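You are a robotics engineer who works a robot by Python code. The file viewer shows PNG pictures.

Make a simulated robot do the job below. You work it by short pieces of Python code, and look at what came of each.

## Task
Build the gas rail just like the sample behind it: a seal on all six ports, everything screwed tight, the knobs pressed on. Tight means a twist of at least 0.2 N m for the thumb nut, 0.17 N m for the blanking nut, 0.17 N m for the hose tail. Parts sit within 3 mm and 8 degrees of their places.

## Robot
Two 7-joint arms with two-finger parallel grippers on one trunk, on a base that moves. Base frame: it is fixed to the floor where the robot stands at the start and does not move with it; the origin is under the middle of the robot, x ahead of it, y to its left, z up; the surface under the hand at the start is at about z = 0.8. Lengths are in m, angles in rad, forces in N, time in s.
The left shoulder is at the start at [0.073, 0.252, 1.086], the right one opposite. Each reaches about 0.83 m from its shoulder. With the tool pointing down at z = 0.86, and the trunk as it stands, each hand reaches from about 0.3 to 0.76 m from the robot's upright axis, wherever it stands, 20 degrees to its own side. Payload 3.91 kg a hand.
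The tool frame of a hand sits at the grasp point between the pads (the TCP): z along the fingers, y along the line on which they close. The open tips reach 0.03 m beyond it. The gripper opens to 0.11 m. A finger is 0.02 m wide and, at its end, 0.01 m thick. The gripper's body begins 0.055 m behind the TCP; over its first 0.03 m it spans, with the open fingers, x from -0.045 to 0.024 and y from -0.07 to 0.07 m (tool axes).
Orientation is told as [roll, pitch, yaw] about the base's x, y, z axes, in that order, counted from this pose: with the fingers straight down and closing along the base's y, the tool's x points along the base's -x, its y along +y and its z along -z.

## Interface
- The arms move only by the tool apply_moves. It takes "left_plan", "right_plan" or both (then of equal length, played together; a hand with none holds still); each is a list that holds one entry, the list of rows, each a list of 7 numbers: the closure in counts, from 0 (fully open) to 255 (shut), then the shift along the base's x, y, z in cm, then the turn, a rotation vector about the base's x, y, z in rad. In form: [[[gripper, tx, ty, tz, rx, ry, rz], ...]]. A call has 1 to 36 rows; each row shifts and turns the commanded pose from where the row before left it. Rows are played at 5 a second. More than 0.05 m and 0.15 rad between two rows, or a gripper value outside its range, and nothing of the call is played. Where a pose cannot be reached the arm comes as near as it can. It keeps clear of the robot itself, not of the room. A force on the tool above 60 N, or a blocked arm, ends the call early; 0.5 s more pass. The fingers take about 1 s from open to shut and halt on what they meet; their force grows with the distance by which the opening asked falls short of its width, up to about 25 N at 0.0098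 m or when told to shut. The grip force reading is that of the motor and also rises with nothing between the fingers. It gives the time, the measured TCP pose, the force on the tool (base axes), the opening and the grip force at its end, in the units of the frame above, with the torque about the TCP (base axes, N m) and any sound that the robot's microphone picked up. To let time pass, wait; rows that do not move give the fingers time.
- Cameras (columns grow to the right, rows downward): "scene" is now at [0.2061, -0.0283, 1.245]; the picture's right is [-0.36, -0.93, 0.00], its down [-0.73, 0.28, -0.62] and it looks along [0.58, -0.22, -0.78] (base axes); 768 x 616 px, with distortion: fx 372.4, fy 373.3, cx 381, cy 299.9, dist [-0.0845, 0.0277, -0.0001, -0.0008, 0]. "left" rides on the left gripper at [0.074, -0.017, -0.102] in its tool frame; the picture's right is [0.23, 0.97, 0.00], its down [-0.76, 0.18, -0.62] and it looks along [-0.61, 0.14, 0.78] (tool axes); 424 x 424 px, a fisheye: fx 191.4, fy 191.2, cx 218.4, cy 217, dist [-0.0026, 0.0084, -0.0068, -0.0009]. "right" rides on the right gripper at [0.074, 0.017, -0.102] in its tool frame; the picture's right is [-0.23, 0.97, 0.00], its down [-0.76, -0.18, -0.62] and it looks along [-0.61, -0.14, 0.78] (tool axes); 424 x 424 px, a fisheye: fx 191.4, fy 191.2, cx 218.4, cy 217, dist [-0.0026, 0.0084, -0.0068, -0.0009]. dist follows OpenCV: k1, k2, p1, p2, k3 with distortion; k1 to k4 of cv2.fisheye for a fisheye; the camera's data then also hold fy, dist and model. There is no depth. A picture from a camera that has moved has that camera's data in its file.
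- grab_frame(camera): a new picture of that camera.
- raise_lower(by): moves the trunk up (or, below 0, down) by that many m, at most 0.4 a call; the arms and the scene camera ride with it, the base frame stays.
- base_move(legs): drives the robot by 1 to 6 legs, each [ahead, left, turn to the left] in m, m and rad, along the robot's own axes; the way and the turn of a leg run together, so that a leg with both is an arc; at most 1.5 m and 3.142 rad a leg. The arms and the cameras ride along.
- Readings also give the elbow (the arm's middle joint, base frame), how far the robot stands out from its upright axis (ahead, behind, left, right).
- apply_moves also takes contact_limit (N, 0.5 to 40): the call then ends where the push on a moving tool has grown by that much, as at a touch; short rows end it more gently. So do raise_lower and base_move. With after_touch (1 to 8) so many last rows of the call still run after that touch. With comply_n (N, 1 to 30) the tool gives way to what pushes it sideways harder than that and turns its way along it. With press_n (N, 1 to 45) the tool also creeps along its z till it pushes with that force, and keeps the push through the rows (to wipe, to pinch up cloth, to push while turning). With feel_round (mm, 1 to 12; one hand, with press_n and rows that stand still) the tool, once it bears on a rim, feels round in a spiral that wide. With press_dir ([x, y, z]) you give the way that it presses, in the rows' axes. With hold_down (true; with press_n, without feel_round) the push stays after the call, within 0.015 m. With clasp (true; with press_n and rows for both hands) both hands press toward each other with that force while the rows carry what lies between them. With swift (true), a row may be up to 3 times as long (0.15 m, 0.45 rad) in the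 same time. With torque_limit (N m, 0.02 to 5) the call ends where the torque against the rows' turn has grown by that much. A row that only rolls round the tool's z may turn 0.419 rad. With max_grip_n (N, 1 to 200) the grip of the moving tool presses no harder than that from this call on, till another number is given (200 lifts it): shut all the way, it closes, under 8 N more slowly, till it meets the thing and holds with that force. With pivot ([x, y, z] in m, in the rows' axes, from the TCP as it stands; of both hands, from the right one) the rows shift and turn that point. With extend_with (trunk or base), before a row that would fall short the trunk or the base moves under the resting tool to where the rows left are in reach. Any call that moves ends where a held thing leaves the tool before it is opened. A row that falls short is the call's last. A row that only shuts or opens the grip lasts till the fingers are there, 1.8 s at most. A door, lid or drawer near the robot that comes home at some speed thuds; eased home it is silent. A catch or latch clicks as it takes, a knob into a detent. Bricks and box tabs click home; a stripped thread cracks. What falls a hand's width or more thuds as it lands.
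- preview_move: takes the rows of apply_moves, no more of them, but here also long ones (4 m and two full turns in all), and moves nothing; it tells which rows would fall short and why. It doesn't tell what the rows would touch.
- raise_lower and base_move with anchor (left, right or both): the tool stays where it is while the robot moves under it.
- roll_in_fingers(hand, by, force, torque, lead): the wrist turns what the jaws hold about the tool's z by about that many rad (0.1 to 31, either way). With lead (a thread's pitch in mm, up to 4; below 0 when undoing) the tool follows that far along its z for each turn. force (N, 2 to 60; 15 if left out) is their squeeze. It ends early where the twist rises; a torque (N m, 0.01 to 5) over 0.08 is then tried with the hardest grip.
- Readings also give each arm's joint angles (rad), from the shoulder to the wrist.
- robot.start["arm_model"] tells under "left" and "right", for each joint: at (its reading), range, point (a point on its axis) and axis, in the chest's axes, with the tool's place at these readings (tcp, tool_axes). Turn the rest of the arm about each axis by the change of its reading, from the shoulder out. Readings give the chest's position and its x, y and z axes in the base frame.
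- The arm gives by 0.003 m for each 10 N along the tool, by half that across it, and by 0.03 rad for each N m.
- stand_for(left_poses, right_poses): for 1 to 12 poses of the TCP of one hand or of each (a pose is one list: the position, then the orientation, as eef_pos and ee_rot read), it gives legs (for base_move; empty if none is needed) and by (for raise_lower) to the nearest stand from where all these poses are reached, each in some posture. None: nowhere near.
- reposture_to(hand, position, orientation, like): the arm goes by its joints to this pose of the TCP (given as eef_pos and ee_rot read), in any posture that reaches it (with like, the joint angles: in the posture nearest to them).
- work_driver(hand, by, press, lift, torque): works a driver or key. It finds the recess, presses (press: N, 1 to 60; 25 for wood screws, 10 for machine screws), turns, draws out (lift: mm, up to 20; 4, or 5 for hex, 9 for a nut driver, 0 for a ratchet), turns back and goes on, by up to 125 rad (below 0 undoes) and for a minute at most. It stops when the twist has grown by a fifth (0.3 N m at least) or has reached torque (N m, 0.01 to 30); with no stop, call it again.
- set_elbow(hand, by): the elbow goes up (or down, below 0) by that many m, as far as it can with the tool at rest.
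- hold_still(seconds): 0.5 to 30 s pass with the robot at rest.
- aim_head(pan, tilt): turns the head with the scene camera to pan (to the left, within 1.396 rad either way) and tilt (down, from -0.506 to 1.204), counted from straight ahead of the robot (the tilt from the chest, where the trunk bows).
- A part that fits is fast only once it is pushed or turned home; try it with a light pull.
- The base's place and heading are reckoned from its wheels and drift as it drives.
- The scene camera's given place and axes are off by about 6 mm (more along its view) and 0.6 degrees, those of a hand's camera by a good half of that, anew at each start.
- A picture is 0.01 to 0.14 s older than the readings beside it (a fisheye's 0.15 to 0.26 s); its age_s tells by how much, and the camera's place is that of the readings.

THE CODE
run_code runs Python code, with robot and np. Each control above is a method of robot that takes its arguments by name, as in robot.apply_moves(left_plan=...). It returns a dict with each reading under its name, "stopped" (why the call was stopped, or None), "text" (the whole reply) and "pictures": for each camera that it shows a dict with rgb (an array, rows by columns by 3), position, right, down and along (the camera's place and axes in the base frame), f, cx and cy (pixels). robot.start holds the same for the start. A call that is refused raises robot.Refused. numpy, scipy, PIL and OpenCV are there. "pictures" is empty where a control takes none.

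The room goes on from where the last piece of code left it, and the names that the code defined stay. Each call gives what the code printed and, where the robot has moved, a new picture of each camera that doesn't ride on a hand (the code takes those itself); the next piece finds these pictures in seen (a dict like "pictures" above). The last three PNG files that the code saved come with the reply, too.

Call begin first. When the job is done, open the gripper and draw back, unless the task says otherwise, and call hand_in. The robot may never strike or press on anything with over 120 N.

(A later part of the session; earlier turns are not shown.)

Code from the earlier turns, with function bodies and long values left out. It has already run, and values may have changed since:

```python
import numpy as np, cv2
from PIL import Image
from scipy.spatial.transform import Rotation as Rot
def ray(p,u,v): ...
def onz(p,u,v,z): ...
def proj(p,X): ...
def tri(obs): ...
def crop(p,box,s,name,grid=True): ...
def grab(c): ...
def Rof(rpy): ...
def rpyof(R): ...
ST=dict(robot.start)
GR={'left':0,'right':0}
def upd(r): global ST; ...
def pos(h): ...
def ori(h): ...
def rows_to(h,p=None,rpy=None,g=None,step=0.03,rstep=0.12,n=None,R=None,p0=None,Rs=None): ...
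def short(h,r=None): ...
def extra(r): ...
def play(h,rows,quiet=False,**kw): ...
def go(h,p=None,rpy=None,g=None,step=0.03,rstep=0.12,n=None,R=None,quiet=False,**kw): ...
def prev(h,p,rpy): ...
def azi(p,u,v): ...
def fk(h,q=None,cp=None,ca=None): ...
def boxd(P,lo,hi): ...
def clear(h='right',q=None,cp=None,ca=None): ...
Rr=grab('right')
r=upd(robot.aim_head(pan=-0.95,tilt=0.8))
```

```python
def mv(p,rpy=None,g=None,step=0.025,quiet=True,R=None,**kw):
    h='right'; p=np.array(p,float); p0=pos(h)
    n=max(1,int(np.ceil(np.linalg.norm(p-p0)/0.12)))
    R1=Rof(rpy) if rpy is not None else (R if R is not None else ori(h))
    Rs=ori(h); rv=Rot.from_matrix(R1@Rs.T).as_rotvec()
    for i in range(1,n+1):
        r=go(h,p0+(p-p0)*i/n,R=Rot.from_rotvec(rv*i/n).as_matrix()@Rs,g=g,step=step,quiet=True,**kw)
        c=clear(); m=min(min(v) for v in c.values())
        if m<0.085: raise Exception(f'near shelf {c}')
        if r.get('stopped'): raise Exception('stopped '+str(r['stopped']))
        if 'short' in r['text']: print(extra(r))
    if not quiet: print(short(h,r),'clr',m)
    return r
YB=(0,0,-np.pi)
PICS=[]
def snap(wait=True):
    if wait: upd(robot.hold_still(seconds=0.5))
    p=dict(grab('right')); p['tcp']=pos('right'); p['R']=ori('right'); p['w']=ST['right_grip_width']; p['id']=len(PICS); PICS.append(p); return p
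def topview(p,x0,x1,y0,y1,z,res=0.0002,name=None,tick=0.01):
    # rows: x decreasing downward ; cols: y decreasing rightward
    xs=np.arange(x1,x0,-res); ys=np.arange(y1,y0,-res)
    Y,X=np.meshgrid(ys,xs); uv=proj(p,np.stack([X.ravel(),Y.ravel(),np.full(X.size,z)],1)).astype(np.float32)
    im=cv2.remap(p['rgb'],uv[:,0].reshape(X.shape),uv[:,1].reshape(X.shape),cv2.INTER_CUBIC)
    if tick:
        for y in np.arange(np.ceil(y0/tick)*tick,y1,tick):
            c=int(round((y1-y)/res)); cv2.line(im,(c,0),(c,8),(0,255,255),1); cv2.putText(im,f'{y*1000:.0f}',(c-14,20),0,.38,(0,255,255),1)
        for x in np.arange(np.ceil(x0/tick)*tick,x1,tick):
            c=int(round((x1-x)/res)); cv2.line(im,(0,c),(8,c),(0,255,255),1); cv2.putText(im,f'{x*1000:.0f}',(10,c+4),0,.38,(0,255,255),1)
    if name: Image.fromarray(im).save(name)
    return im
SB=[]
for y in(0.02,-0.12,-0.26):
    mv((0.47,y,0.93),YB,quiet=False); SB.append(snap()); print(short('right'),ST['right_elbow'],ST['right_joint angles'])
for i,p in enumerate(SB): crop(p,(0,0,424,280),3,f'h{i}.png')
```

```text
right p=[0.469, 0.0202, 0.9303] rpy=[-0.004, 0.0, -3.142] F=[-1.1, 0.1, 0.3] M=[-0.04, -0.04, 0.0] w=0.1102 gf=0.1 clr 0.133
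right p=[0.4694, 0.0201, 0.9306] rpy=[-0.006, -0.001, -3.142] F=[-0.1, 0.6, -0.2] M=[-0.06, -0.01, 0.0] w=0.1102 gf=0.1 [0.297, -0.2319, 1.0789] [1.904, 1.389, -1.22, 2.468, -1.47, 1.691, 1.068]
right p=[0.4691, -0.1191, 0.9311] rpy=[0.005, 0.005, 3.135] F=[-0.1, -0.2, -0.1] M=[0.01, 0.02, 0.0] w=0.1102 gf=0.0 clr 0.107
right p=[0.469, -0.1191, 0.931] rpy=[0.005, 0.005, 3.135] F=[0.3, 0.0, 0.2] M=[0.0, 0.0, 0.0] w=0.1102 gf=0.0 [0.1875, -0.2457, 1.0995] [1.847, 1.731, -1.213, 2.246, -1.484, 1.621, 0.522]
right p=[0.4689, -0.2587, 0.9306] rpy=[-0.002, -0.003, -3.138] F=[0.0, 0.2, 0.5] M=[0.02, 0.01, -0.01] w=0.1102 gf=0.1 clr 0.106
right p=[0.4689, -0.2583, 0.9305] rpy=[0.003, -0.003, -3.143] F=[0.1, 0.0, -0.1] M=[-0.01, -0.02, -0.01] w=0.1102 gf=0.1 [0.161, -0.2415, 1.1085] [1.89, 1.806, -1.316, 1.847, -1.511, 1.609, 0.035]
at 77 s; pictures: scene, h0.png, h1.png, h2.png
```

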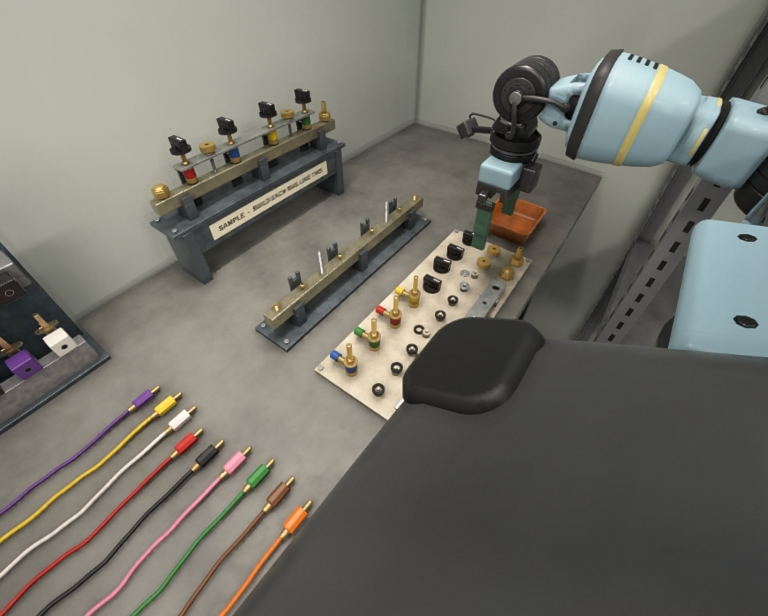

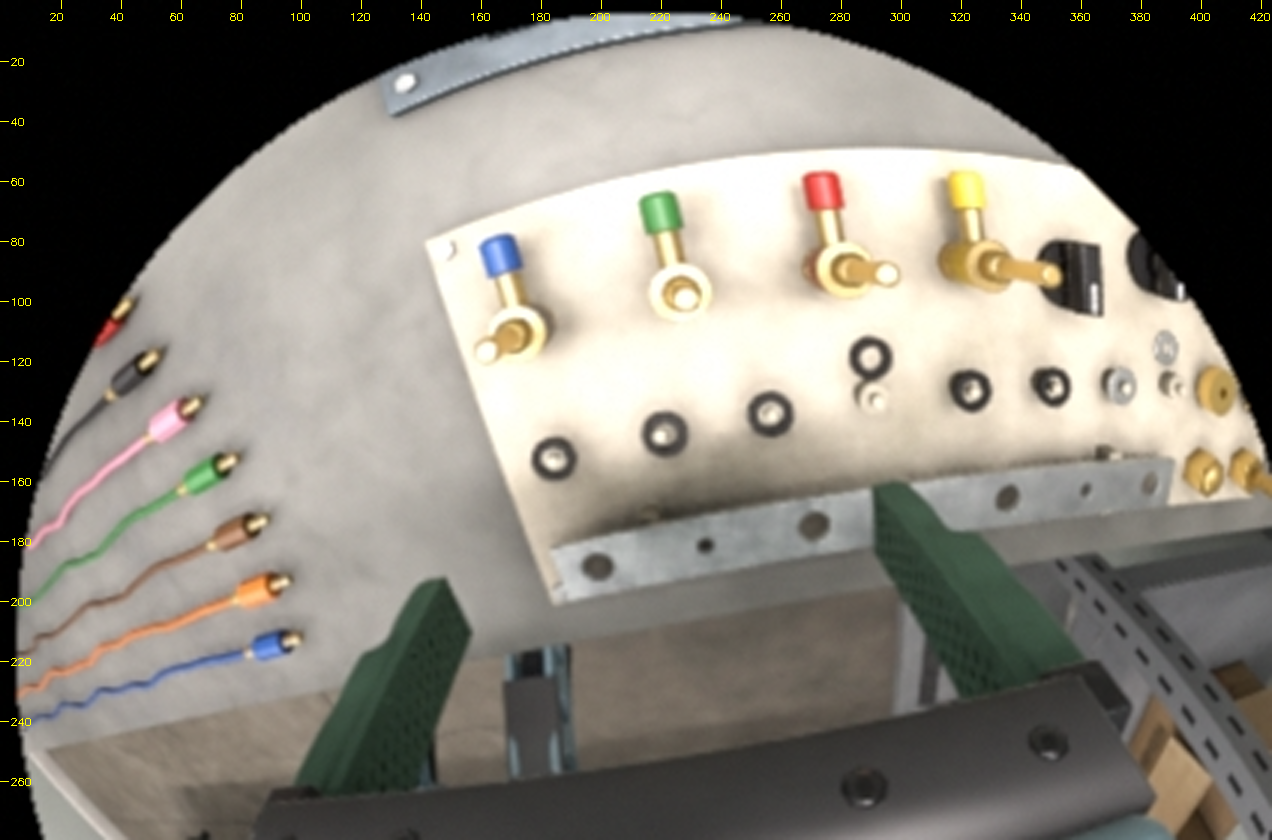

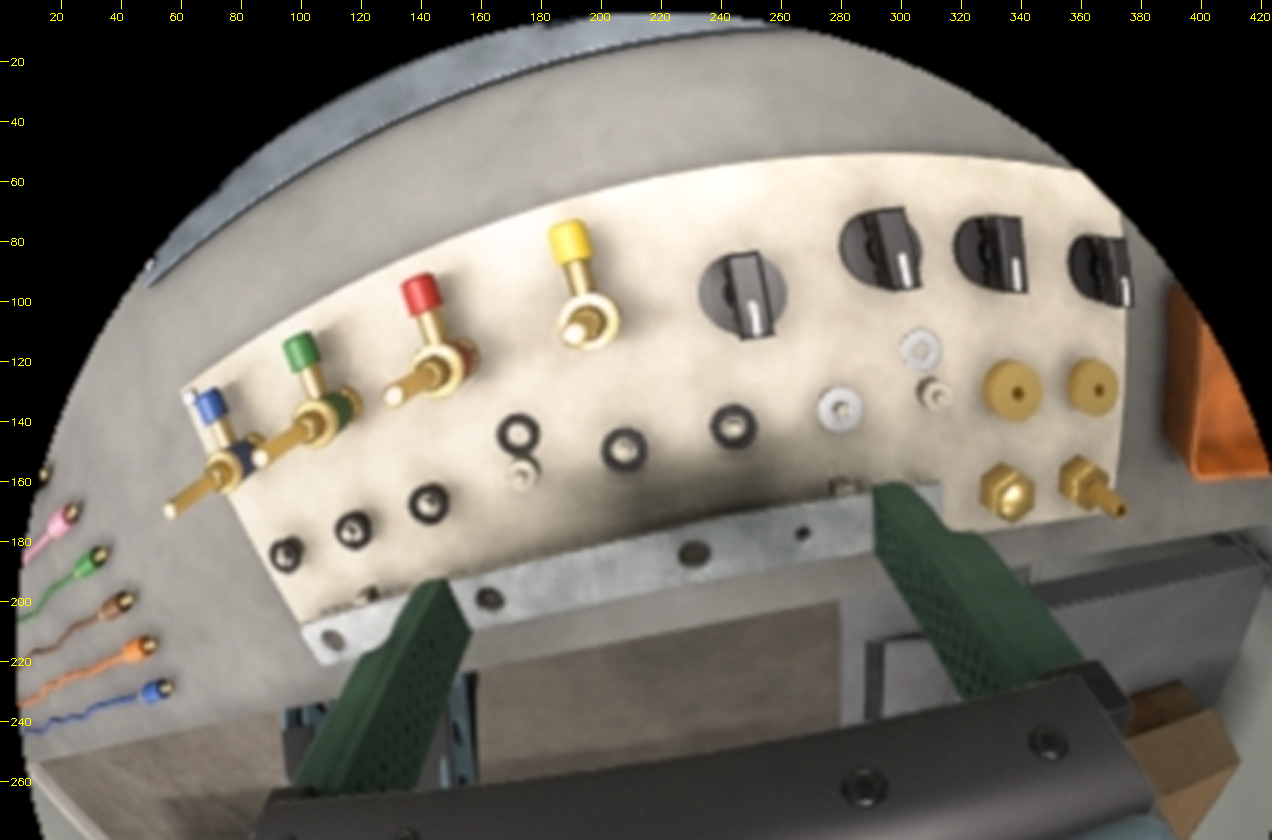

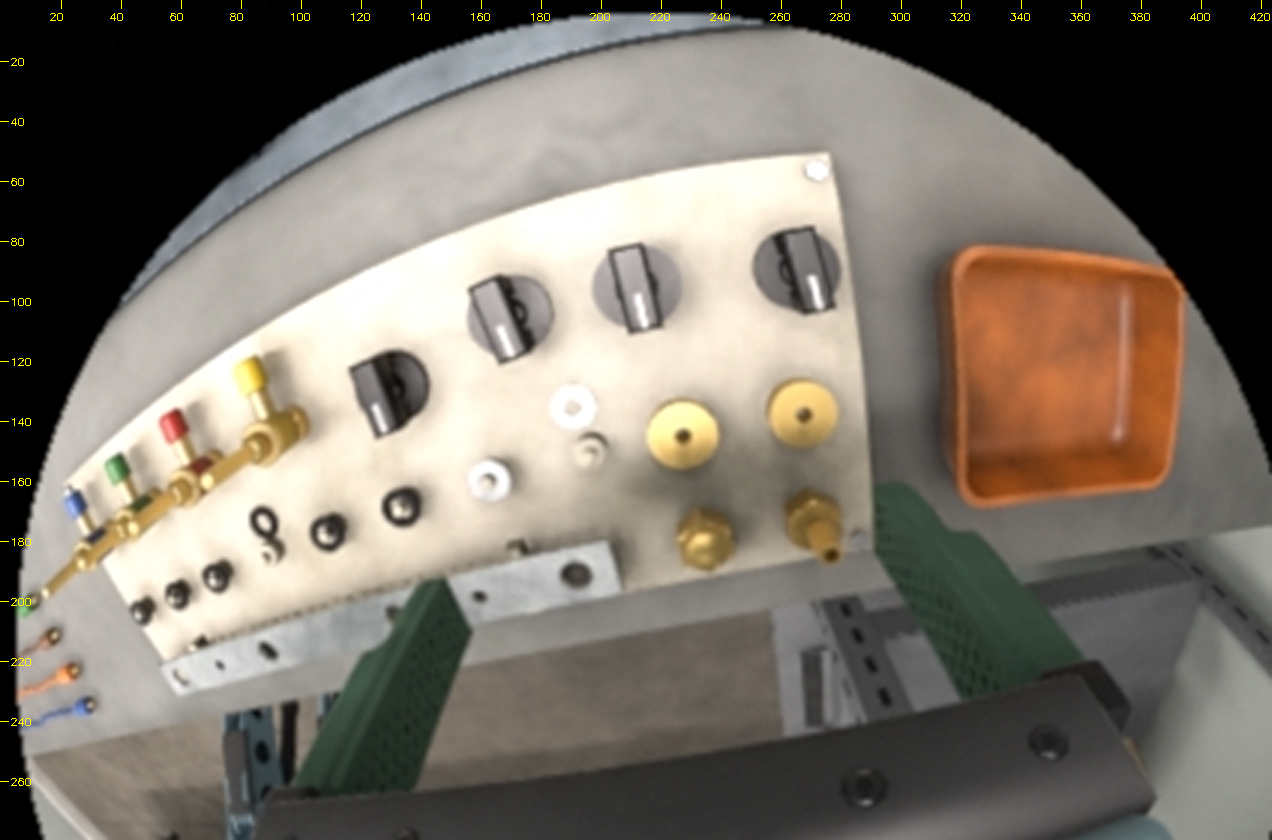

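```python
CAL=list(SB)
for p,rpy in [((0.48,-0.15,0.925),(0,0,-np.pi)),((0.50,-0.15,0.925),(0,0,-2.3)),((0.50,-0.14,0.925),(0,0,-1.57)),((0.51,-0.11,0.925),(0,0,-0.8)),((0.51,-0.10,0.925),(0,0,-0.05)),
              ((0.50,-0.08,0.925),(0,0,-1.57)),((0.48,-0.08,0.925),(0,0,-np.pi)),((0.49,-0.08,0.925),(0,0,-4.0)),((0.49,-0.08,0.925),(0,0,-4.71)),((0.49,-0.15,0.925),(0,0,-4.71)),
              ((0.48,-0.12,0.93),(0.3,0,-np.pi)),((0.48,-0.12,0.93),(-0.3,0,-np.pi)),((0.48,-0.12,0.93),(0,0.3,-np.pi)),((0.46,-0.12,0.93),(0,-0.25,-np.pi))]:
    mv(p,rpy); CAL.append(snap()); print(CAL[-1]['id'],short('right'),ST['right_joint angles'][3:],ST['chest position'])
mv((0.48,-0.12,0.93),YB)
im=[topview(CAL[i],0.41,0.60,-0.34,0.10,0.815,res=0.0004,tick=0.02) for i in(1,7)]
Image.fromarray(np.vstack(im)).save('a.png')
```

```text
3 right p=[0.4791, -0.1503, 0.9249] rpy=[0.003, -0.003, -3.143] F=[-0.4, -0.3, 0.4] M=[0.0, -0.01, -0.01] w=0.1102 gf=0.1 [2.14, -1.489, 1.609, 0.401] [0.1986, 0.3428, 1.0946]
4 right p=[0.5008, -0.1506, 0.9251] rpy=[-0.004, -0.001, -2.301] F=[0.4, 0.1, 0.0] M=[-0.01, -0.01, -0.01] w=0.1102 gf=0.1 [2.075, -1.503, 1.625, -0.433] [0.1986, 0.3428, 1.0946]
5 right p=[0.5025, -0.1407, 0.9261] rpy=[0.003, 0.003, -1.571] F=[-0.8, -0.7, 0.2] M=[0.02, -0.02, -0.02] w=0.1102 gf=0.0 [2.101, -1.499, 1.62, -1.133] [0.1986, 0.3428, 1.0946]
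6 right p=[0.5082, -0.1095, 0.922] rpy=[-0.005, -0.001, -0.798] F=[-0.3, 0.3, 0.4] M=[-0.01, 0.0, 0.02] w=0.1102 gf=0.1 [2.152, -1.513, 1.649, -1.791] [0.1986, 0.3428, 1.0946]
7 right p=[0.5115, -0.0991, 0.9247] rpy=[0.0, 0.004, -0.051] F=[0.8, 0.2, -0.9] M=[0.01, -0.02, 0.01] w=0.1102 gf=0.0 [2.159, -1.51, 1.667, -2.505] [0.1986, 0.3428, 1.0946]
8 right p=[0.4984, -0.0796, 0.927] rpy=[0.001, -0.004, -1.563] F=[-0.5, -0.2, -0.4] M=[-0.03, -0.01, 0.0] w=0.1102 gf=0.0 [2.239, -1.504, 1.662, -0.918] [0.1986, 0.3428, 1.0946]
9 right p=[0.4807, -0.0807, 0.9238] rpy=[0.004, 0.006, 3.132] F=[0.0, 0.5, -0.3] M=[0.0, 0.01, 0.0] w=0.1102 gf=0.1 [2.299, -1.48, 1.62, 0.667] [0.1987, 0.3426, 1.0907]
10 right p=[0.4899, -0.0809, 0.9266] rpy=[-0.002, 0.0, 2.287] F=[-0.2, 0.8, 0.3] M=[0.04, 0.02, -0.02] w=0.1102 gf=0.1 [2.267, -1.48, 1.642, 1.511] [0.1987, 0.3426, 1.0907]
11 right p=[0.489, -0.0781, 0.9234] rpy=[-0.004, 0.0, 1.572] F=[-0.6, -0.7, 0.1] M=[-0.01, 0.01, 0.02] w=0.1102 gf=0.0 [2.271, -1.487, 1.637, 2.232] [0.1987, 0.3426, 1.0907]
12 right p=[0.4891, -0.1507, 0.9258] rpy=[-0.004, 0.0, 1.572] F=[0.3, -0.4, -0.4] M=[0.02, 0.02, -0.02] w=0.1102 gf=0.0 [2.114, -1.478, 1.55, 1.965] [0.1972, 0.343, 1.0989]
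13 right p=[0.4833, -0.119, 0.9305] rpy=[0.309, -0.002, -3.138] F=[0.0, 0.9, 0.5] M=[0.01, -0.01, 0.01] w=0.1102 gf=0.1 [2.32, -1.745, 1.827, 0.688] [0.1972, 0.343, 1.0989]
14 right p=[0.4796, -0.1206, 0.9307] rpy=[-0.301, -0.005, 3.138] F=[0.6, -0.8, 0.5] M=[0.0, -0.03, -0.01] w=0.1102 gf=0.0 [2.072, -1.161, 1.419, 0.269] [0.1992, 0.3423, 1.0936]
15 right p=[0.4791, -0.1194, 0.9289] rpy=[-0.005, 0.303, -3.136] F=[0.0, 0.8, 0.1] M=[-0.03, 0.01, -0.03] w=0.1102 gf=0.1 [2.367, -1.56, 1.126, 0.487] [0.1991, 0.3423, 1.0936]
16 right p=[0.4602, -0.1198, 0.931] rpy=[0.008, -0.254, 3.14] F=[-0.2, -0.2, -0.2] M=[0.01, -0.01, 0.0] w=0.1102 gf=0.1 [2.131, -1.382, 1.836, 0.534] [0.1971, 0.3419, 1.0966]
at 112 s; pictures: scene, a.png
```

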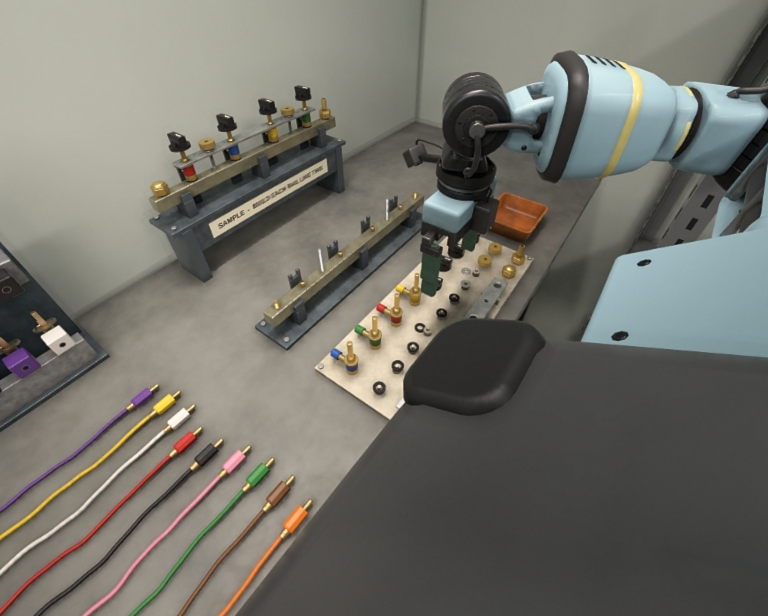

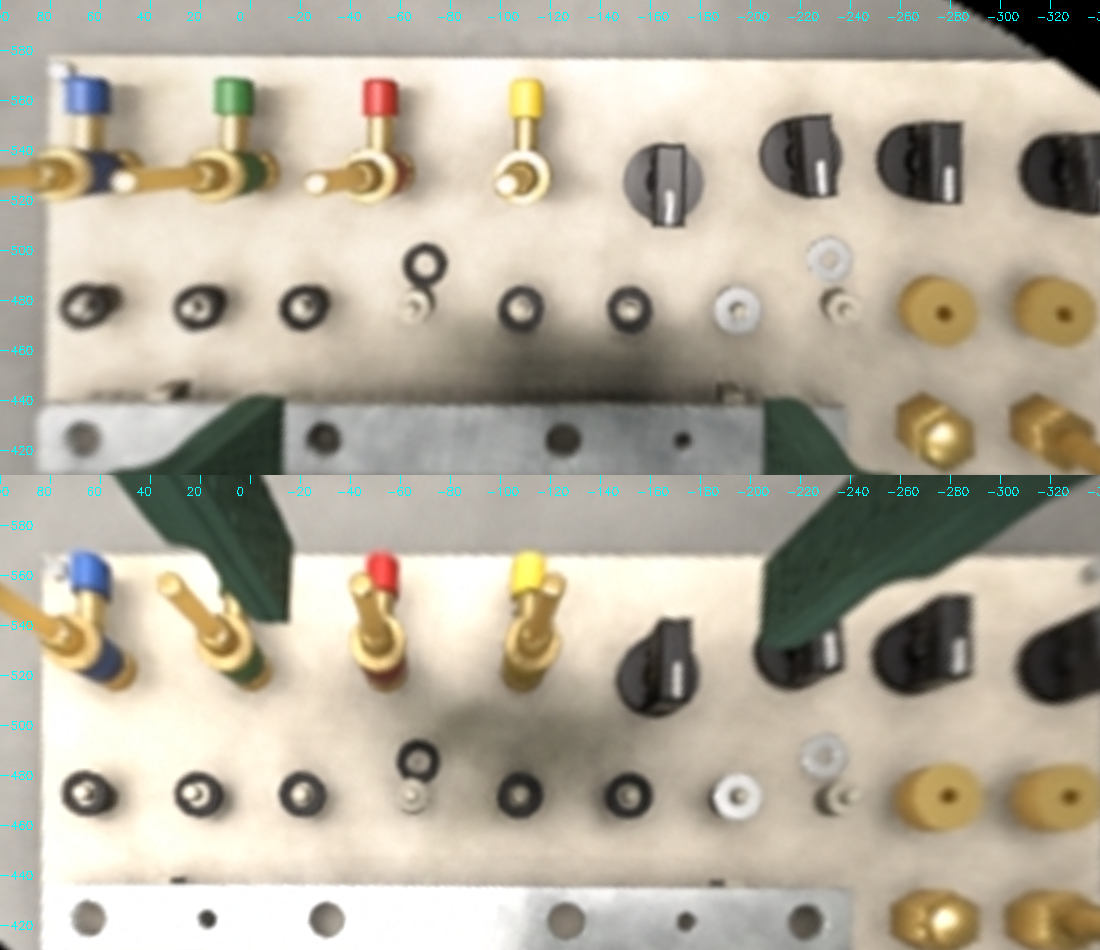

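```python
from scipy.optimize import least_squares
from scipy.ndimage import map_coordinates, gaussian_filter1d
def samp(p,X,ch=None):
    uv=proj(p,X.reshape(-1,3)); im=p['rgb'].astype(float)
    g=im.mean(2) if ch is None else im@np.array(ch,float)
    return map_coordinates(g,[uv[:,1],uv[:,0]],order=3,mode='nearest').reshape(X.shape[:-1]),uv
def fitc(p,c,r,pol=1,win=0.003,ch=None,search=0.004,angs=None,fixr=False,it=3,ming=0):
    # pol=1: darker inside.  returns centre (3d at the same z), radius, rms(mm), inlier share
    c=np.array(c,float); a=np.linspace(0,2*np.pi,48,endpoint=False) if angs is None else np.array(angs)
    U=np.stack([np.cos(a),np.sin(a),0*a],1)
    if search:
        g=np.arange(-search,search+1e-9,0.0005); D=np.array([(x,y,0) for x in g for y in g])
        o,_=samp(p,c+D[:,None]+U[None]*(r+0.0012),ch); i_,_=samp(p,c+D[:,None]+U[None]*(r-0.0012),ch)
        c=c+D[np.argmax((pol*(o-i_)).mean(1))]
    for k in range(it):
        w=win if k==0 else min(win,0.0018)
        t=np.arange(-w,w+1e-9,0.0001)+r
        V,_=samp(p,c+U[:,None]*t[None,:,None],ch)
        G=pol*gaussian_filter1d(V,2.5,axis=1,order=1,mode='nearest'); j=G.argmax(1); gm=G.max(1)
        ok=(j>1)&(j<len(t)-2)&(gm>0.35*np.median(gm))&(gm>ming)
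        if ok.sum()<8: return None
        E=(c+U*t[j][:,None])[ok][:,:2]
        f=lambda x:(np.linalg.norm(E-x[:2]/1000,axis=1)-(r if fixr else x[2]/1000))*1000
        s=least_squares(f,[c[0]*1000,c[1]*1000,r*1000],loss='cauchy',f_scale=0.25)
        c[:2]=s.x[:2]/1000
        if not fixr: r=s.x[2]/1000
    e=f(s.x); inl=np.abs(e)<0.5
    return c,r,float(np.sqrt(np.mean(e[inl]**2))) if inl.any() else 9,inl.sum()/len(a)
LM={'s0':(0.475,0.065,0.815,0.009),'s1':(0.475,0.020,0.815,0.009),'s2':(0.475,-0.021,0.815,0.009),'s3':(0.490,-0.068,0.806,0.009),'s4':(0.474,-0.108,0.815,0.009),'s5':(0.474,-0.151,0.815,0.009),
'b0':(0.424,0.062,0.822,0.0068),'b1':(0.424,-0.033,0.822,0.0068),'b2':(0.424,-0.125,0.822,0.0068),'b3':(0.424,-0.219,0.822,0.0068),'h0':(0.424,0.014,0.822,0.003),'h1':(0.424,-0.172,0.822,0.003),
'n0':(0.473,-0.274,0.82,0.0025),'n1':(0.473,-0.319,0.82,0.0025)}
def occl(p,X):
    # rough test: hidden by own gripper or outside the fisheye's circle
    u,v=proj(p,X)[0]
    if np.hypot(u-218,v-217)>197 or u>415: return True
    if v>262-(u-100)*0.16-8: return True
    if p['w']>0.1:
        for poly in([(128,185),(162,185),(166,215),(140,270),(88,270)],[(282,152),(308,152),(365,225),(315,245),(282,190)]):
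            if cv2.pointPolygonTest(np.array(poly,np.float32),(float(u),float(v)),False)>=0: return True
    return False
def detect(pics,LM,search=0.004):
    obs=[]
    for i,p in enumerate(pics):
        for n,(x,y,z,r) in LM.items():
            X=np.array([x,y,z]); d=X-p['position']
            if occl(p,X) or -d[2]/np.linalg.norm(d)<0.72: continue
            f=fitc(p,X,r,search=search,win=0.002)
            if f and f[3]>0.6 and abs(f[1]-r)<0.0012: obs.append((i,n,proj(p,f[0])[0],f[1]))
    return obs
OBS=detect(CAL,LM); print(len(OBS))
# nominal mount from pictures
Ms=[(p['R'].T@(p['position']-p['tcp']),p['R'].T@np.stack([p['right'],p['down'],p['along']],1)) for p in CAL]
t_nom=np.mean([m[0] for m in Ms],0); R_nom=Rot.from_matrix([m[1] for m in Ms]).mean().as_matrix()
print(t_nom,np.std([m[0] for m in Ms],0),np.std([Rot.from_matrix(R_nom.T@m[1]).as_rotvec() for m in Ms],0))
def setcam(p,t,Rc,dp=np.zeros(3),dr=np.zeros(3)):
    q=dict(p); R=Rot.from_rotvec(dr).as_matrix()@p['R']; q['position']=p['tcp']+dp+R@t; C=R@Rc
    q['right'],q['down'],q['along']=C[:,0],C[:,1],C[:,2]; return q
def BA(pics,obs,LM,sp=0.0004,sr=0.002,spx=0.2,t0=None,R0_=None):
    names=sorted({o[1] for o in obs}); N=len(pics)
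    def un(x):
        t=t_nom+x[:3]*1e-3; Rc=R_nom@Rot.from_rotvec(x[3:6]*1e-3).as_matrix()
        P={n:np.array(LM[n][:3])+x[6+3*k:9+3*k]*1e-3 for k,n in enumerate(names)}
        return t,Rc,P,x[6+3*len(names):].reshape(N,6)*1e-3
    by=[[o for o in obs if o[0]==i] for i in range(N)]
    def f(x):
        t,Rc,P,D=un(x); e=[]
        for i,p in enumerate(pics):
            if by[i]:
                q=setcam(p,t,Rc,D[i,:3],D[i,3:]); e.append(((proj(q,np.array([P[o[1]] for o in by[i]]))-np.array([o[2] for o in by[i]]))/spx).ravel())
        return np.concatenate(e+[(D[:,:3]/sp).ravel(),(D[:,3:]/sr).ravel(),x[:3]/3.5,x[3:6]/7,x[6:6+3*len(names)]/30])
    s=least_squares(f,np.zeros(6+3*len(names)+6*N),loss='soft_l1',f_scale=2)
    cov=np.linalg.inv(s.jac.T@s.jac)
    print('mount',s.x[:6].round(2),'+-',np.sqrt(np.diag(cov))[:6].round(2),'px rms',np.sqrt(np.mean(s.fun[:2*len(obs)]**2))*spx)
    return un(s.x)
tC,RC,PL,D=BA(CAL,OBS,LM)
for n in PL: print(n,PL[n].round(4),np.round(np.mean([o[3] for o in OBS if o[1]==n])*2000,1),sum(o[1]==n for o in OBS))
print((D*1000).round(1))
```

```text
154
[ 0.07370589  0.01690507 -0.10171147] [0.00095784 0.00089808 0.00092737] [0.00068821 0.0014559  0.00172441]
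mount [-4.25 -1.35  3.81  0.79  1.89  4.18] +- [0.35 0.29 0.84 1.44 1.71 1.96] px rms 0.09530951581642515
b0 [0.4285 0.0548 0.8243] 13.8 3
b1 [ 0.4277 -0.0351  0.8241] 13.3 12
b2 [ 0.4268 -0.1249  0.824 ] 13.6 16
b3 [ 0.4261 -0.2148  0.8242] 13.4 9
h0 [0.4281 0.0099 0.8246] 6.6 8
h1 [ 0.4264 -0.1699  0.824 ] 6.1 14
n0 [ 0.4736 -0.2703  0.822 ] 5.5 11
n1 [ 0.4732 -0.316   0.8224] 5.6 4
s0 [0.4764 0.0591 0.8196] 18.8 6
s1 [0.4759 0.0156 0.819 ] 18.9 8
s2 [ 0.4757 -0.0246  0.8191] 18.6 14
s3 [ 0.4901 -0.0688  0.8101] 18.4 16
s4 [ 0.4749 -0.1085  0.8189] 18.7 16
s5 [ 0.4746 -0.1505  0.8191] 18.6 17
[[-0.4 -0.1  0.4 -0.6  1.5  0.5]
 [ 0.7  0.  -0.3 -0.6 -1.3 -1.5]
 [-0.7 -0.1  0.2  0.2  1.5  1.3]
 [ 0.3  0.4  0.1  0.7 -0.3  1.6]
 [ 0.7  0.   0.  -0.9 -1.2 -2.5]
 [-0.6  0.4 -0.5  0.2  0.7  0.1]
 [-0.   0.4  1.1  1.5  0.8  1.1]
 [-0.4 -0.1  1.1 -0.6  1.5 -1.9]
 [ 0.3 -0.4 -0.5 -0.6 -1.  -0.8]
 [-0.4  0.1  0.5  0.2  0.8 -0.2]
 [ 0.1  1.2 -0.3  1.6 -0.9  0.3]
 [ 0.9 -0.1  0.6  0.1 -1.1 -0.5]
 [ 0.1 -0.1  0.1 -0.3 -0.4  1. ]
 [ 0.1 -0.3 -0.1 -0.5 -0.5  1.1]
 [-0.4  0.1 -1.3  0.7  0.9  0.8]
 [-0.  -1.  -0.7 -2.   0.   0. ]
 [ 0.  -0.3 -0.5 -0.7 -0.1 -0.9]]
at 112 s; pictures: none, as the robot has not moved
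```

```python
t_n=np.array([0.074,0.017,-0.102])
def frompic(p):
    q=dict(p); C=np.stack([p['right'],p['down'],p['along']],1); R=Rot.from_matrix(C@R_nom.T).as_matrix()
    q['R']=R; q['tcp']=p['position']-R@t_nom; return q
CAL2=[frompic(p) for p in CAL]
print((np.array([a['tcp']-b['tcp'] for a,b in zip(CAL,CAL2)])*1000).round(1))
for nm,S in(('read',CAL),('pic',CAL2)):
    t_,R_,P_,D_=BA(S,OBS,LM,sp=0.001,sr=0.003,spx=0.12); print(nm,(D_*1000).std(0).round(2))
```

```text
[[-0.2 -0.2 -0.3]
 [-0.5 -0.1  0.9]
 [ 0.2 -0.9 -1.1]
 [-0.9 -0.8 -1. ]
 [ 0.7 -0.2  0.8]
 [ 1.2  0.  -0. ]
 [ 0.5 -1.9 -1.9]
 [ 0.5 -0.9 -0.9]
 [-0.2  0.6  0.6]
 [ 0.4  0.2 -0.8]
 [ 0.6 -2.3 -0.3]
 [-0.1  0.5 -0.5]
 [ 0.6  0.5  0.5]
 [ 0.7 -1.4  1.5]
 [ 0.6  0.7  1.4]
 [ 1.3  2.   0.6]
 [-1.1  0.9  1.9]]
mount [-4.14 -1.24  3.3   0.42  1.71  3.84] +- [0.47 0.42 1.66 1.3  2.4  2.95] px rms 0.08473144736531675
read [0.56 0.56 0.78 0.79 0.83 1.45]
mount [-4.53 -1.4   7.27  0.31  0.71  5.53] +- [0.47 0.43 1.77 1.3  2.45 3.02] px rms 0.08464713578672353
pic [0.53 0.6  0.66 1.07 1.09 1.25]
at 112 s; pictures: none, as the robot has not moved
```

```python
def avgpose(p):
    q=frompic(p); o=dict(p); o['tcp']=(p['tcp']+q['tcp'])/2; o['R']=Rot.from_matrix([p['R'],q['R']]).mean().as_matrix(); return o
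CAL3=[avgpose(p) for p in CAL]
LM2={n:(*PL[n],LM[n][3] if n[0]!='s' else 0.0093) for n in PL}
OBS=detect([setcam(p,tC,RC) for p in CAL3],LM2,search=0.002)
tC,RC,PL,D=BA(CAL3,OBS,LM2,sp=0.00045,sr=0.0012,spx=0.12); print((D*1000).std(0).round(2),tC)
for n in PL: print(n,PL[n].round(4))
MAP={n:(*PL[n],LM2[n][3]) for n in PL}
def snap(wait=True):
    if wait: upd(robot.hold_still(seconds=0.5))
    p=dict(grab('right')); p['tcp']=pos('right'); p['R']=ori('right'); p['w']=ST['right_grip_width']; p['id']=len(PICS)
    p=setcam(avgpose(p),tC,RC); PICS.append(p); return p
def refine(p,MAP,verbose=False):
    obs=detect([p],MAP,search=0.002)
    if not obs: return p
    X=np.array([MAP[o[1]][:3] for o in obs]); U=np.array([o[2] for o in obs])
    def f(x): return np.concatenate([((proj(setcam(p,tC,RC,x[:3]*1e-3,x[3:]*1e-3),X)-U)/0.15).ravel(),x[:3]/0.6,x[3:]/1.3])
    s=least_squares(f,np.zeros(6),loss='soft_l1',f_scale=2); x=s.x*1e-3
    q=setcam(p,tC,RC,x[:3],x[3:]); q['tcp']=p['tcp']+x[:3]; q['R']=Rot.from_rotvec(x[3:]).as_matrix()@p['R']
    if verbose: print('refine',len(obs),s.x.round(2),'px',round(np.sqrt(np.mean(s.fun[:-6]**2))*0.15,2))
    return q
def rel(d,rv=(0,0,0),g=None,n=None,step=0.02,quiet=True,**kw):
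    d=np.array(d,float); rv=np.array(rv,float)
    if n is None: n=max(1,int(np.ceil(np.linalg.norm(d)/step)),int(np.ceil(np.linalg.norm(rv)/0.12)))
    g=GR['right'] if g is None else g
    return play('right',[[float(g)]+list(map(float,d*100/n))+list(map(float,rv/n))]*n,quiet,**kw)
mv((0.47,-0.12,0.90),YB)
p=refine(snap(),MAP,True); last=p; cum=np.zeros(3); p00=p
for d in[(0.001,0,0),(0,0.001,0),(-0.002,0,0),(0,-0.002,0),(0,0,-0.02),(0,0,0.02),(0.03,0,0),(-0.03,0,0),(0,0.05,0),(0,-0.05,0),(0,0,0)]:
    rel(d); p=refine(snap(),MAP); cum+=d
    print(d,'err',((p['tcp']-p00['tcp']-cum)*1000).round(2),'rpy',(Rot.from_matrix(p['R']@Rof(YB).T).as_rotvec()*1000).round(1),'read',((pos('right')-p['tcp'])*1000).round(1))
```

```text
mount [-4.57 -1.36  6.11  0.94  0.69  5.53] +- [0.27 0.24 0.86 0.9  1.44 1.76] px rms 0.08754411073433394
[0.47 0.28 0.48 0.29 0.32 0.97] [ 0.06913287  0.01554165 -0.09560266]
b0 [0.4287 0.0547 0.8225]
b1 [ 0.4278 -0.035   0.8222]
b2 [ 0.4267 -0.1247  0.8221]
b3 [ 0.4258 -0.2143  0.8222]
h0 [0.4283 0.0099 0.8226]
h1 [ 0.4263 -0.1696  0.822 ]
n0 [ 0.4732 -0.2698  0.82  ]
n1 [ 0.4726 -0.3156  0.8201]
s0 [0.4766 0.0589 0.8178]
s1 [0.4759 0.0155 0.8172]
s2 [ 0.4757 -0.0246  0.8171]
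s3 [ 0.49   -0.0688  0.8081]
s4 [ 0.4748 -0.1084  0.8169]
s5 [ 0.4744 -0.1502  0.8172]
refine 7 [ 0.29  0.03 -0.44 -0.16 -0.45 -0.38] px 0.07
(0.001, 0, 0) err [-0.11  0.42  0.15] rpy [-1.3 -0.1 -1.7] read [ 0.3 -0.2  0.8]
(0, 0.001, 0) err [0.06 1.02 0.18] rpy [-1.6 -1.  -1. ] read [-0.6  0.4  1.3]
(-0.002, 0, 0) err [0.29 0.78 0.01] rpy [-2.2 -0.3 -1. ] read [-0.3  0.  -0.2]
(0, -0.002, 0) err [-0.01  1.35 -0.1 ] rpy [-2.8  0.6 -1.4] read [ 1.6  0.5 -0.3]
(0, 0, -0.02) err [0.07 1.53 1.07] rpy [-2.2 -0.2 -0.6] read [0.  0.3 0.2]
(0, 0, 0.02) err [0.37 0.98 0.36] rpy [-2.8 -0.5 -1.1] read [-0.1 -0.5  1.1]
(0.03, 0, 0) err [0.82 0.8  1.05] rpy [ 5.1 -5.6 -0.1] read [-0.5  0.2  0.3]
(-0.03, 0, 0) err [-0.34  1.35  0.07] rpy [ 4.  -4.6 -0.4] read [1.  0.2 0.4]
(0, 0.05, 0) err [ 0.5  -0.1   0.76] rpy [ 3.9 -4.8 -0.1] read [0.3 0.6 0.3]
(0, -0.05, 0) err [ 0.82 -0.21  0.63] rpy [ 3.8 -4.1 -0.5] read [-0.2  0.2 -0.5]
(0, 0, 0) err [ 0.91 -0.02  0.74] rpy [ 4.5 -4.2 -0.3] read [-0.3  0.1 -0.6]
at 126 s; pictures: scene
```

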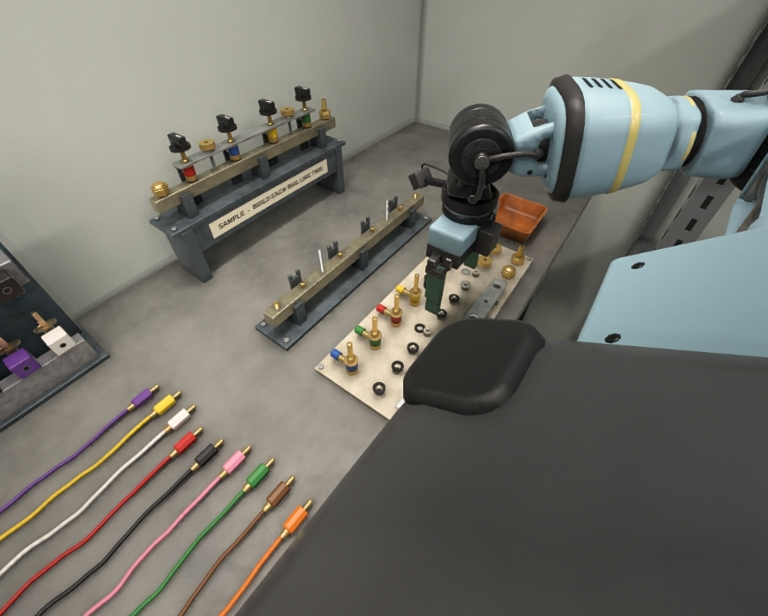

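```python
def cnt(w): return float(np.clip(255*(1-w/0.11),0,255))
def grip(w,n=1,**kw): return play('right',[[cnt(w),0,0,0,0,0,0]]*n,True,**kw)
def toolpt(p,v): return p['tcp']+np.atleast_2d(v)@p['R'].T
def cropm(p,box,s,marks=(),name=None,grid=True):
    im=crop(p,box,s,'/tmp/_t.png',grid).copy()
    for X,col in marks:
        for u,v in proj(p,X): cv2.circle(im,(int(round((u-box[0]+.5)*s-.5)),int(round((v-box[1]+.5)*s-.5))),2,col,-1)
    if name: Image.fromarray(im).save(name)
    return im
mv((0.49,-0.13,0.90),YB)
FP=[];ims=[]
for w in(0.11,0.06,0.03,0.0):
    grip(w); p=snap(); FP.append(p); print(p['w'])
    ww=p['w']/2
    C=np.array([(x,s*(ww+t),0.03) for x in(-.01,.01) for s in(-1,1) for t in(0,0.01)])
    ims.append(cropm(p,(120,140,330,235),7,[(toolpt(p,C),(255,0,0))]))
Image.fromarray(np.vstack(ims[:2])).save('a.png');Image.fromarray(np.vstack(ims[2:])).save('b.png')
```

```text
0.1102
0.0602
0.0298
0.0
at 131 s; pictures: scene, _t.png, a.png, b.png
```

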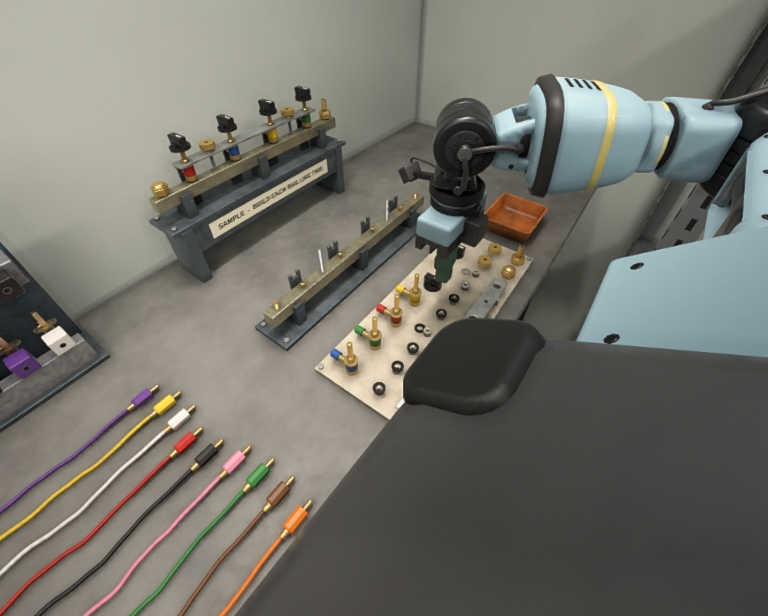

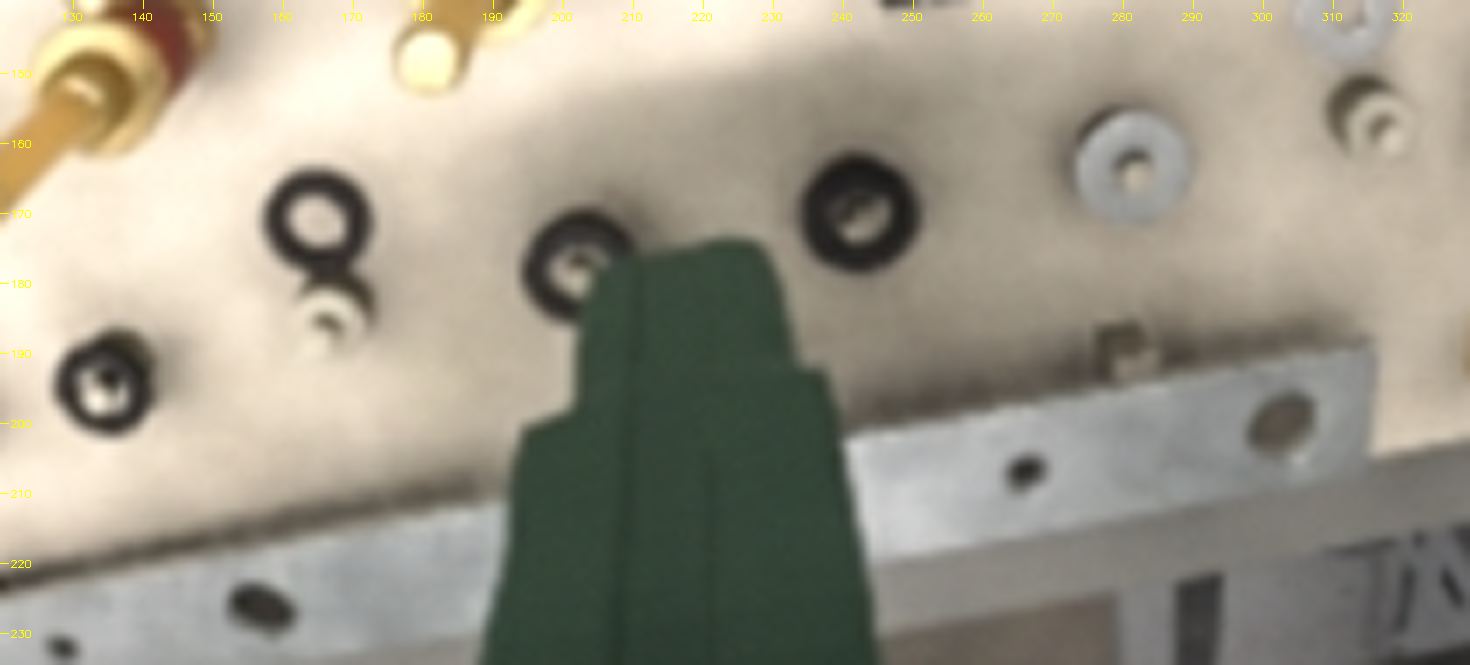

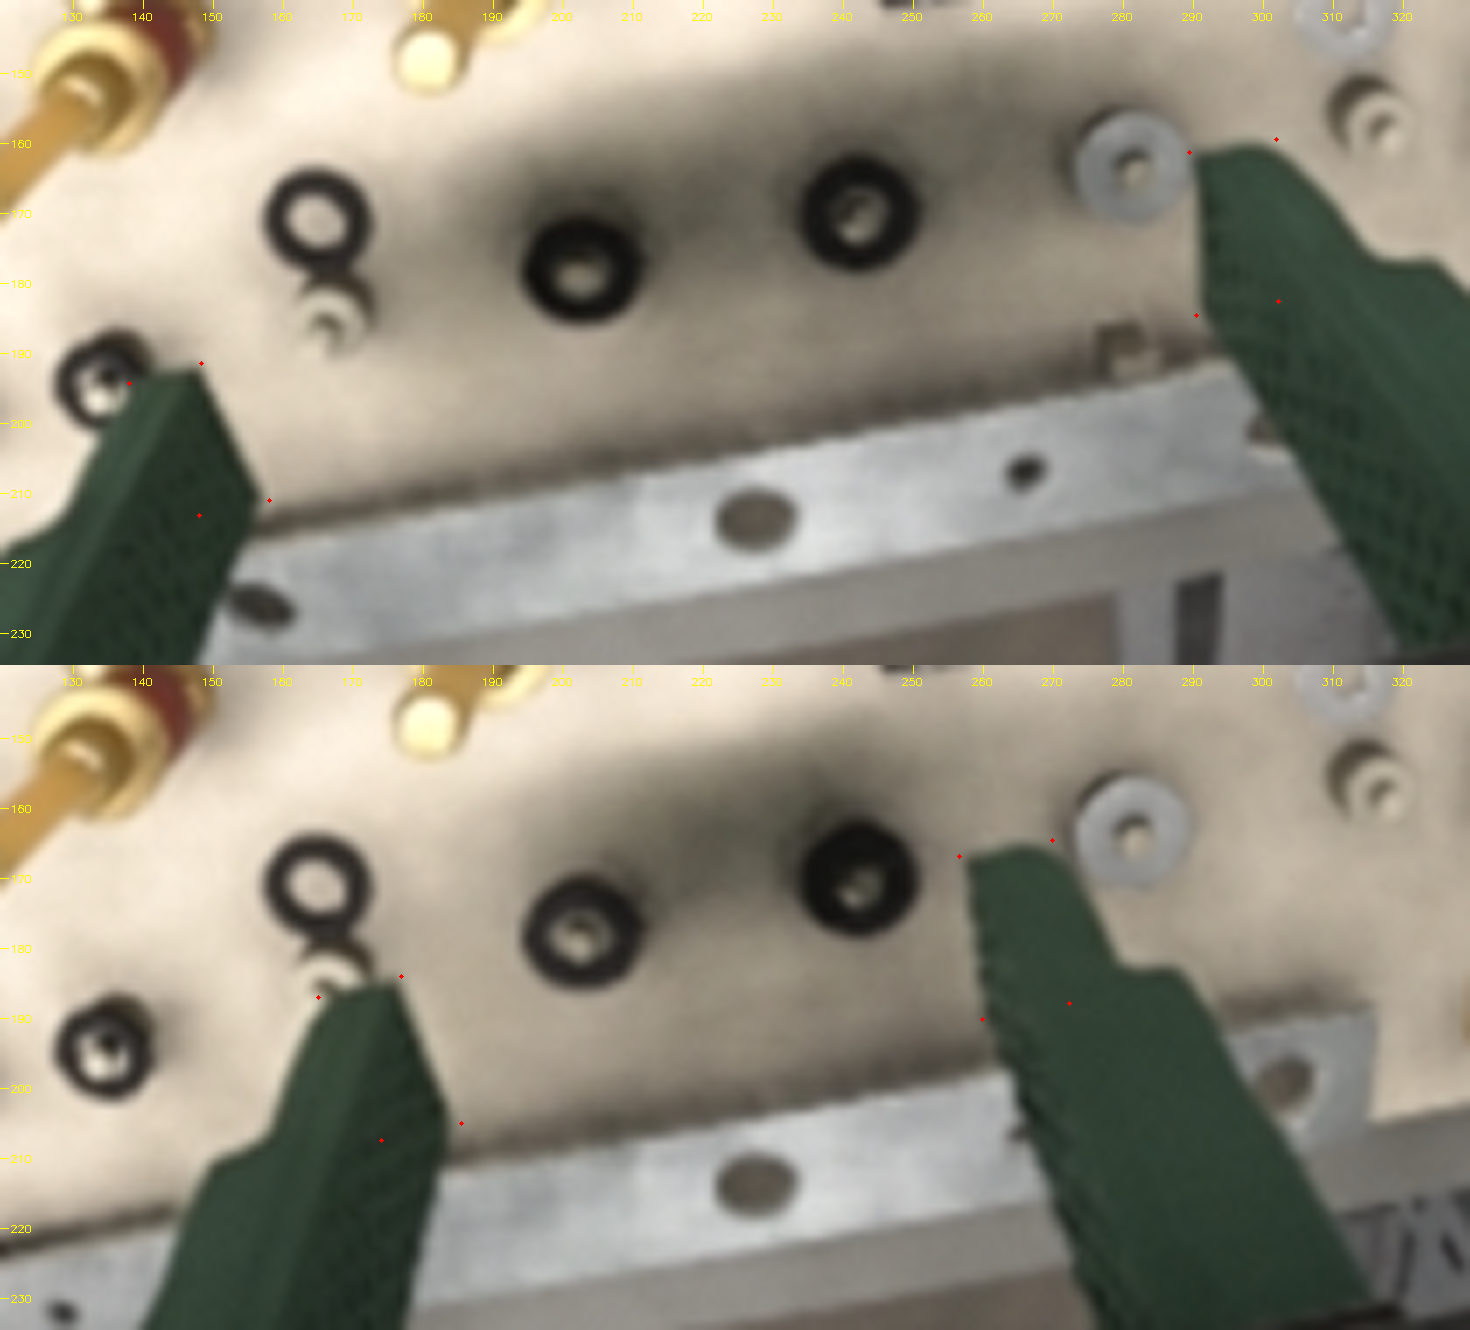

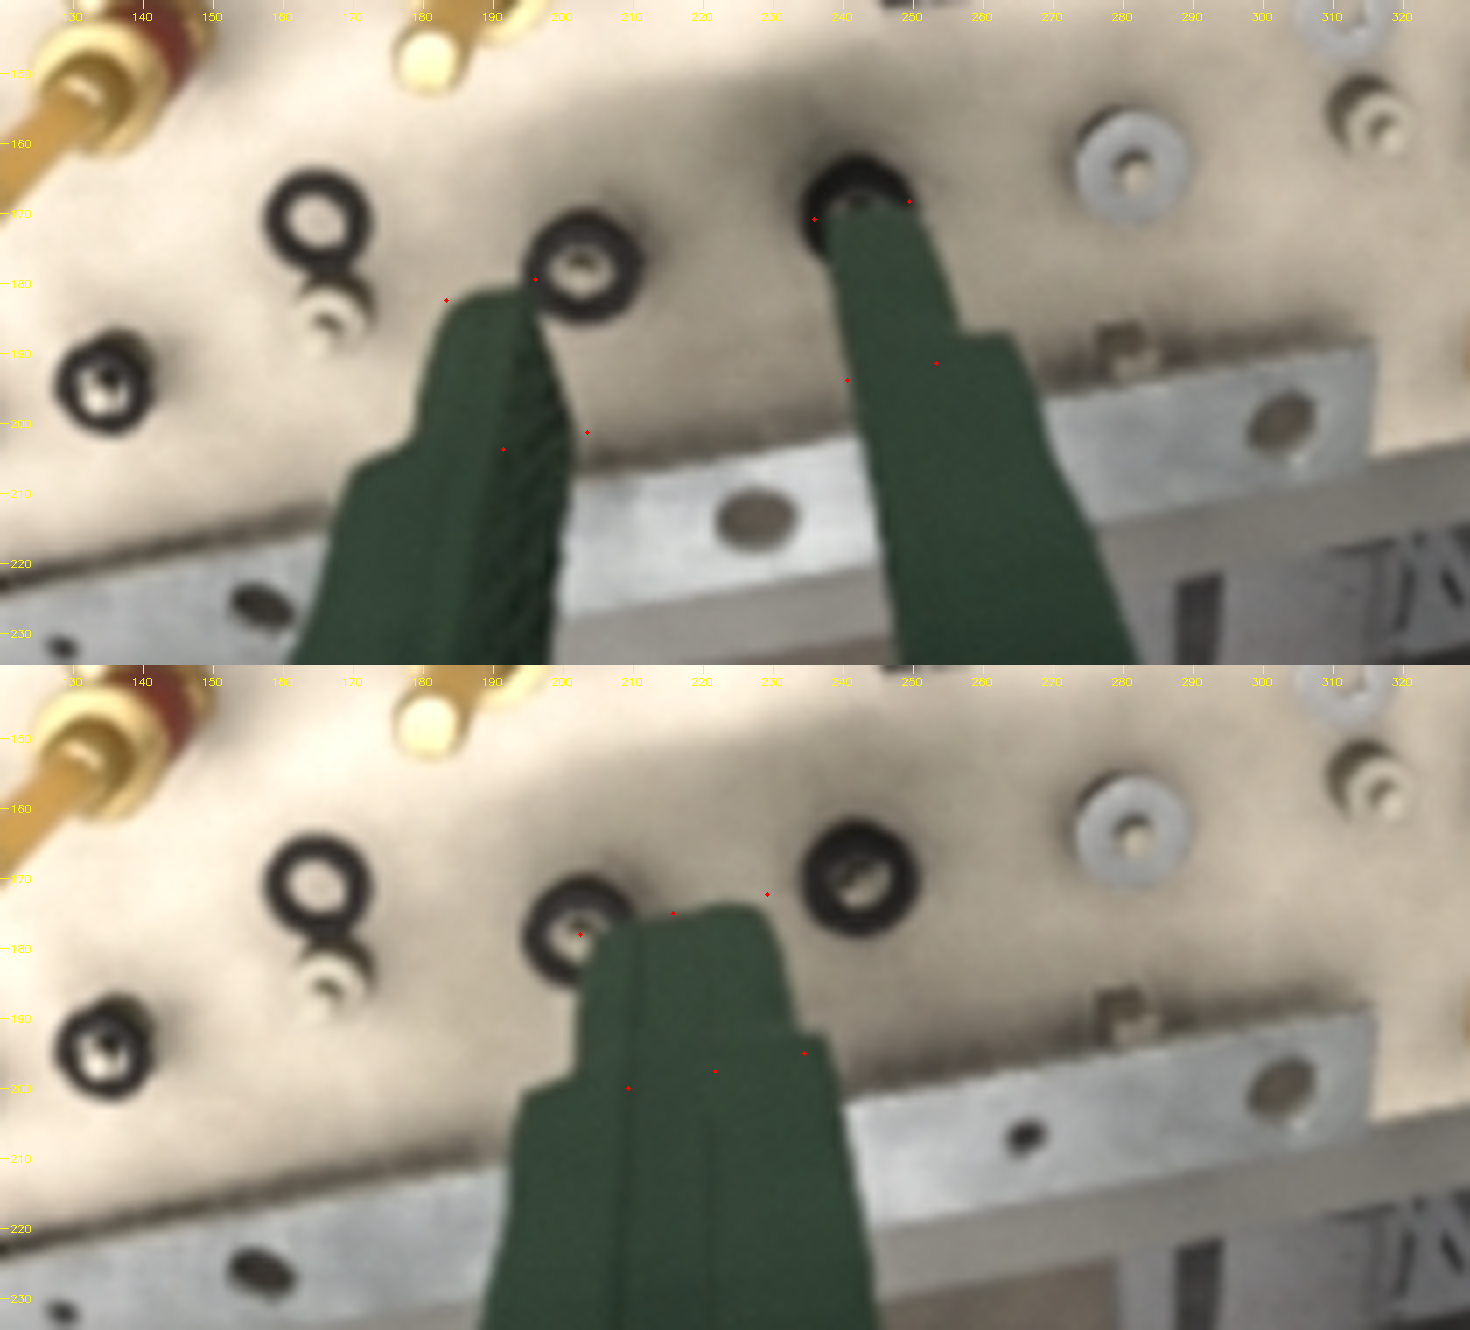

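```python
def crop(p,box,s,name=None,grid=True):
    u0,v0,u1,v1=box
    im=cv2.resize(p['rgb'][v0:v1,u0:u1],None,fx=s,fy=s,interpolation=cv2.INTER_CUBIC)
    if grid:
        st=10 if s>=5 else 20
        for u in range((u0//st+1)*st,u1,st):
            x=int((u-u0+.5)*s); cv2.line(im,(x,0),(x,8),(255,255,0),1); cv2.putText(im,str(u),(x-12,20),0,.35,(255,255,0),1)
        for v in range((v0//st+1)*st,v1,st):
            y=int((v-v0+.5)*s); cv2.line(im,(0,y),(8,y),(255,255,0),1); cv2.putText(im,str(v),(10,y+4),0,.35,(255,255,0),1)
    if name and not name.startswith('/tmp'): Image.fromarray(im).save(name)
    return im
def save(im,name): Image.fromarray(im).save(name)
def still(n=4):
    r=play('right',[[GR['right'],0,0,0,0,0,0]]*n,True); return np.array(r['right_force'])
mv((0.499,-0.133,0.848),YB)
p=refine(snap(),MAP,True); print(p['tcp'],still())
r=rel((0,0,-0.02),n=20,contact_limit=3,quiet=False)
for k in range(4):
    F=still(); p=refine(snap(False),MAP); print(p['tcp'].round(4),pos('right'),F)
    rel((0,0,0.0005))
rel((0,0,0.04))
```

```text
[ 0.4992387  -0.13573713  0.84881638] [ 0.3 -0.2  0. ]
right p=[0.4976, -0.1334, 0.8377] rpy=[0.002, -0.001, 3.142] F=[0.3, 0.0, -0.4] M=[-0.01, 0.0, 0.04] w=0.0 gf=19.6 STOP:stopped in row 13 (right hand): the force on the tool changed by as much as was asked; the commanded pose now lies on the row's line, as far along as the tool got :: right joints allow a turn about the tool's z of: [2.443, -3.491] | stops so far: 1 | stopped in row 13 (right hand): the force on the tool changed by as much as was asked; the commanded pose now lies on the row's line, as far along as the tool got
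[ 0.4977 -0.1343  0.8372] [ 0.4977 -0.1335  0.8377] [0.4 0.4 0.9]
[ 0.4978 -0.1343  0.8372] [ 0.4977 -0.1335  0.8377] [ 0.3  0.3 -0.6]
[ 0.4998 -0.1339  0.8396] [ 0.4982 -0.1333  0.8389] [0.1 0.  0. ]
[ 0.4999 -0.1339  0.8397] [ 0.4982 -0.1333  0.8389] [ 0.5 -0.7 -1.2]
at 143 s; pictures: scene
```

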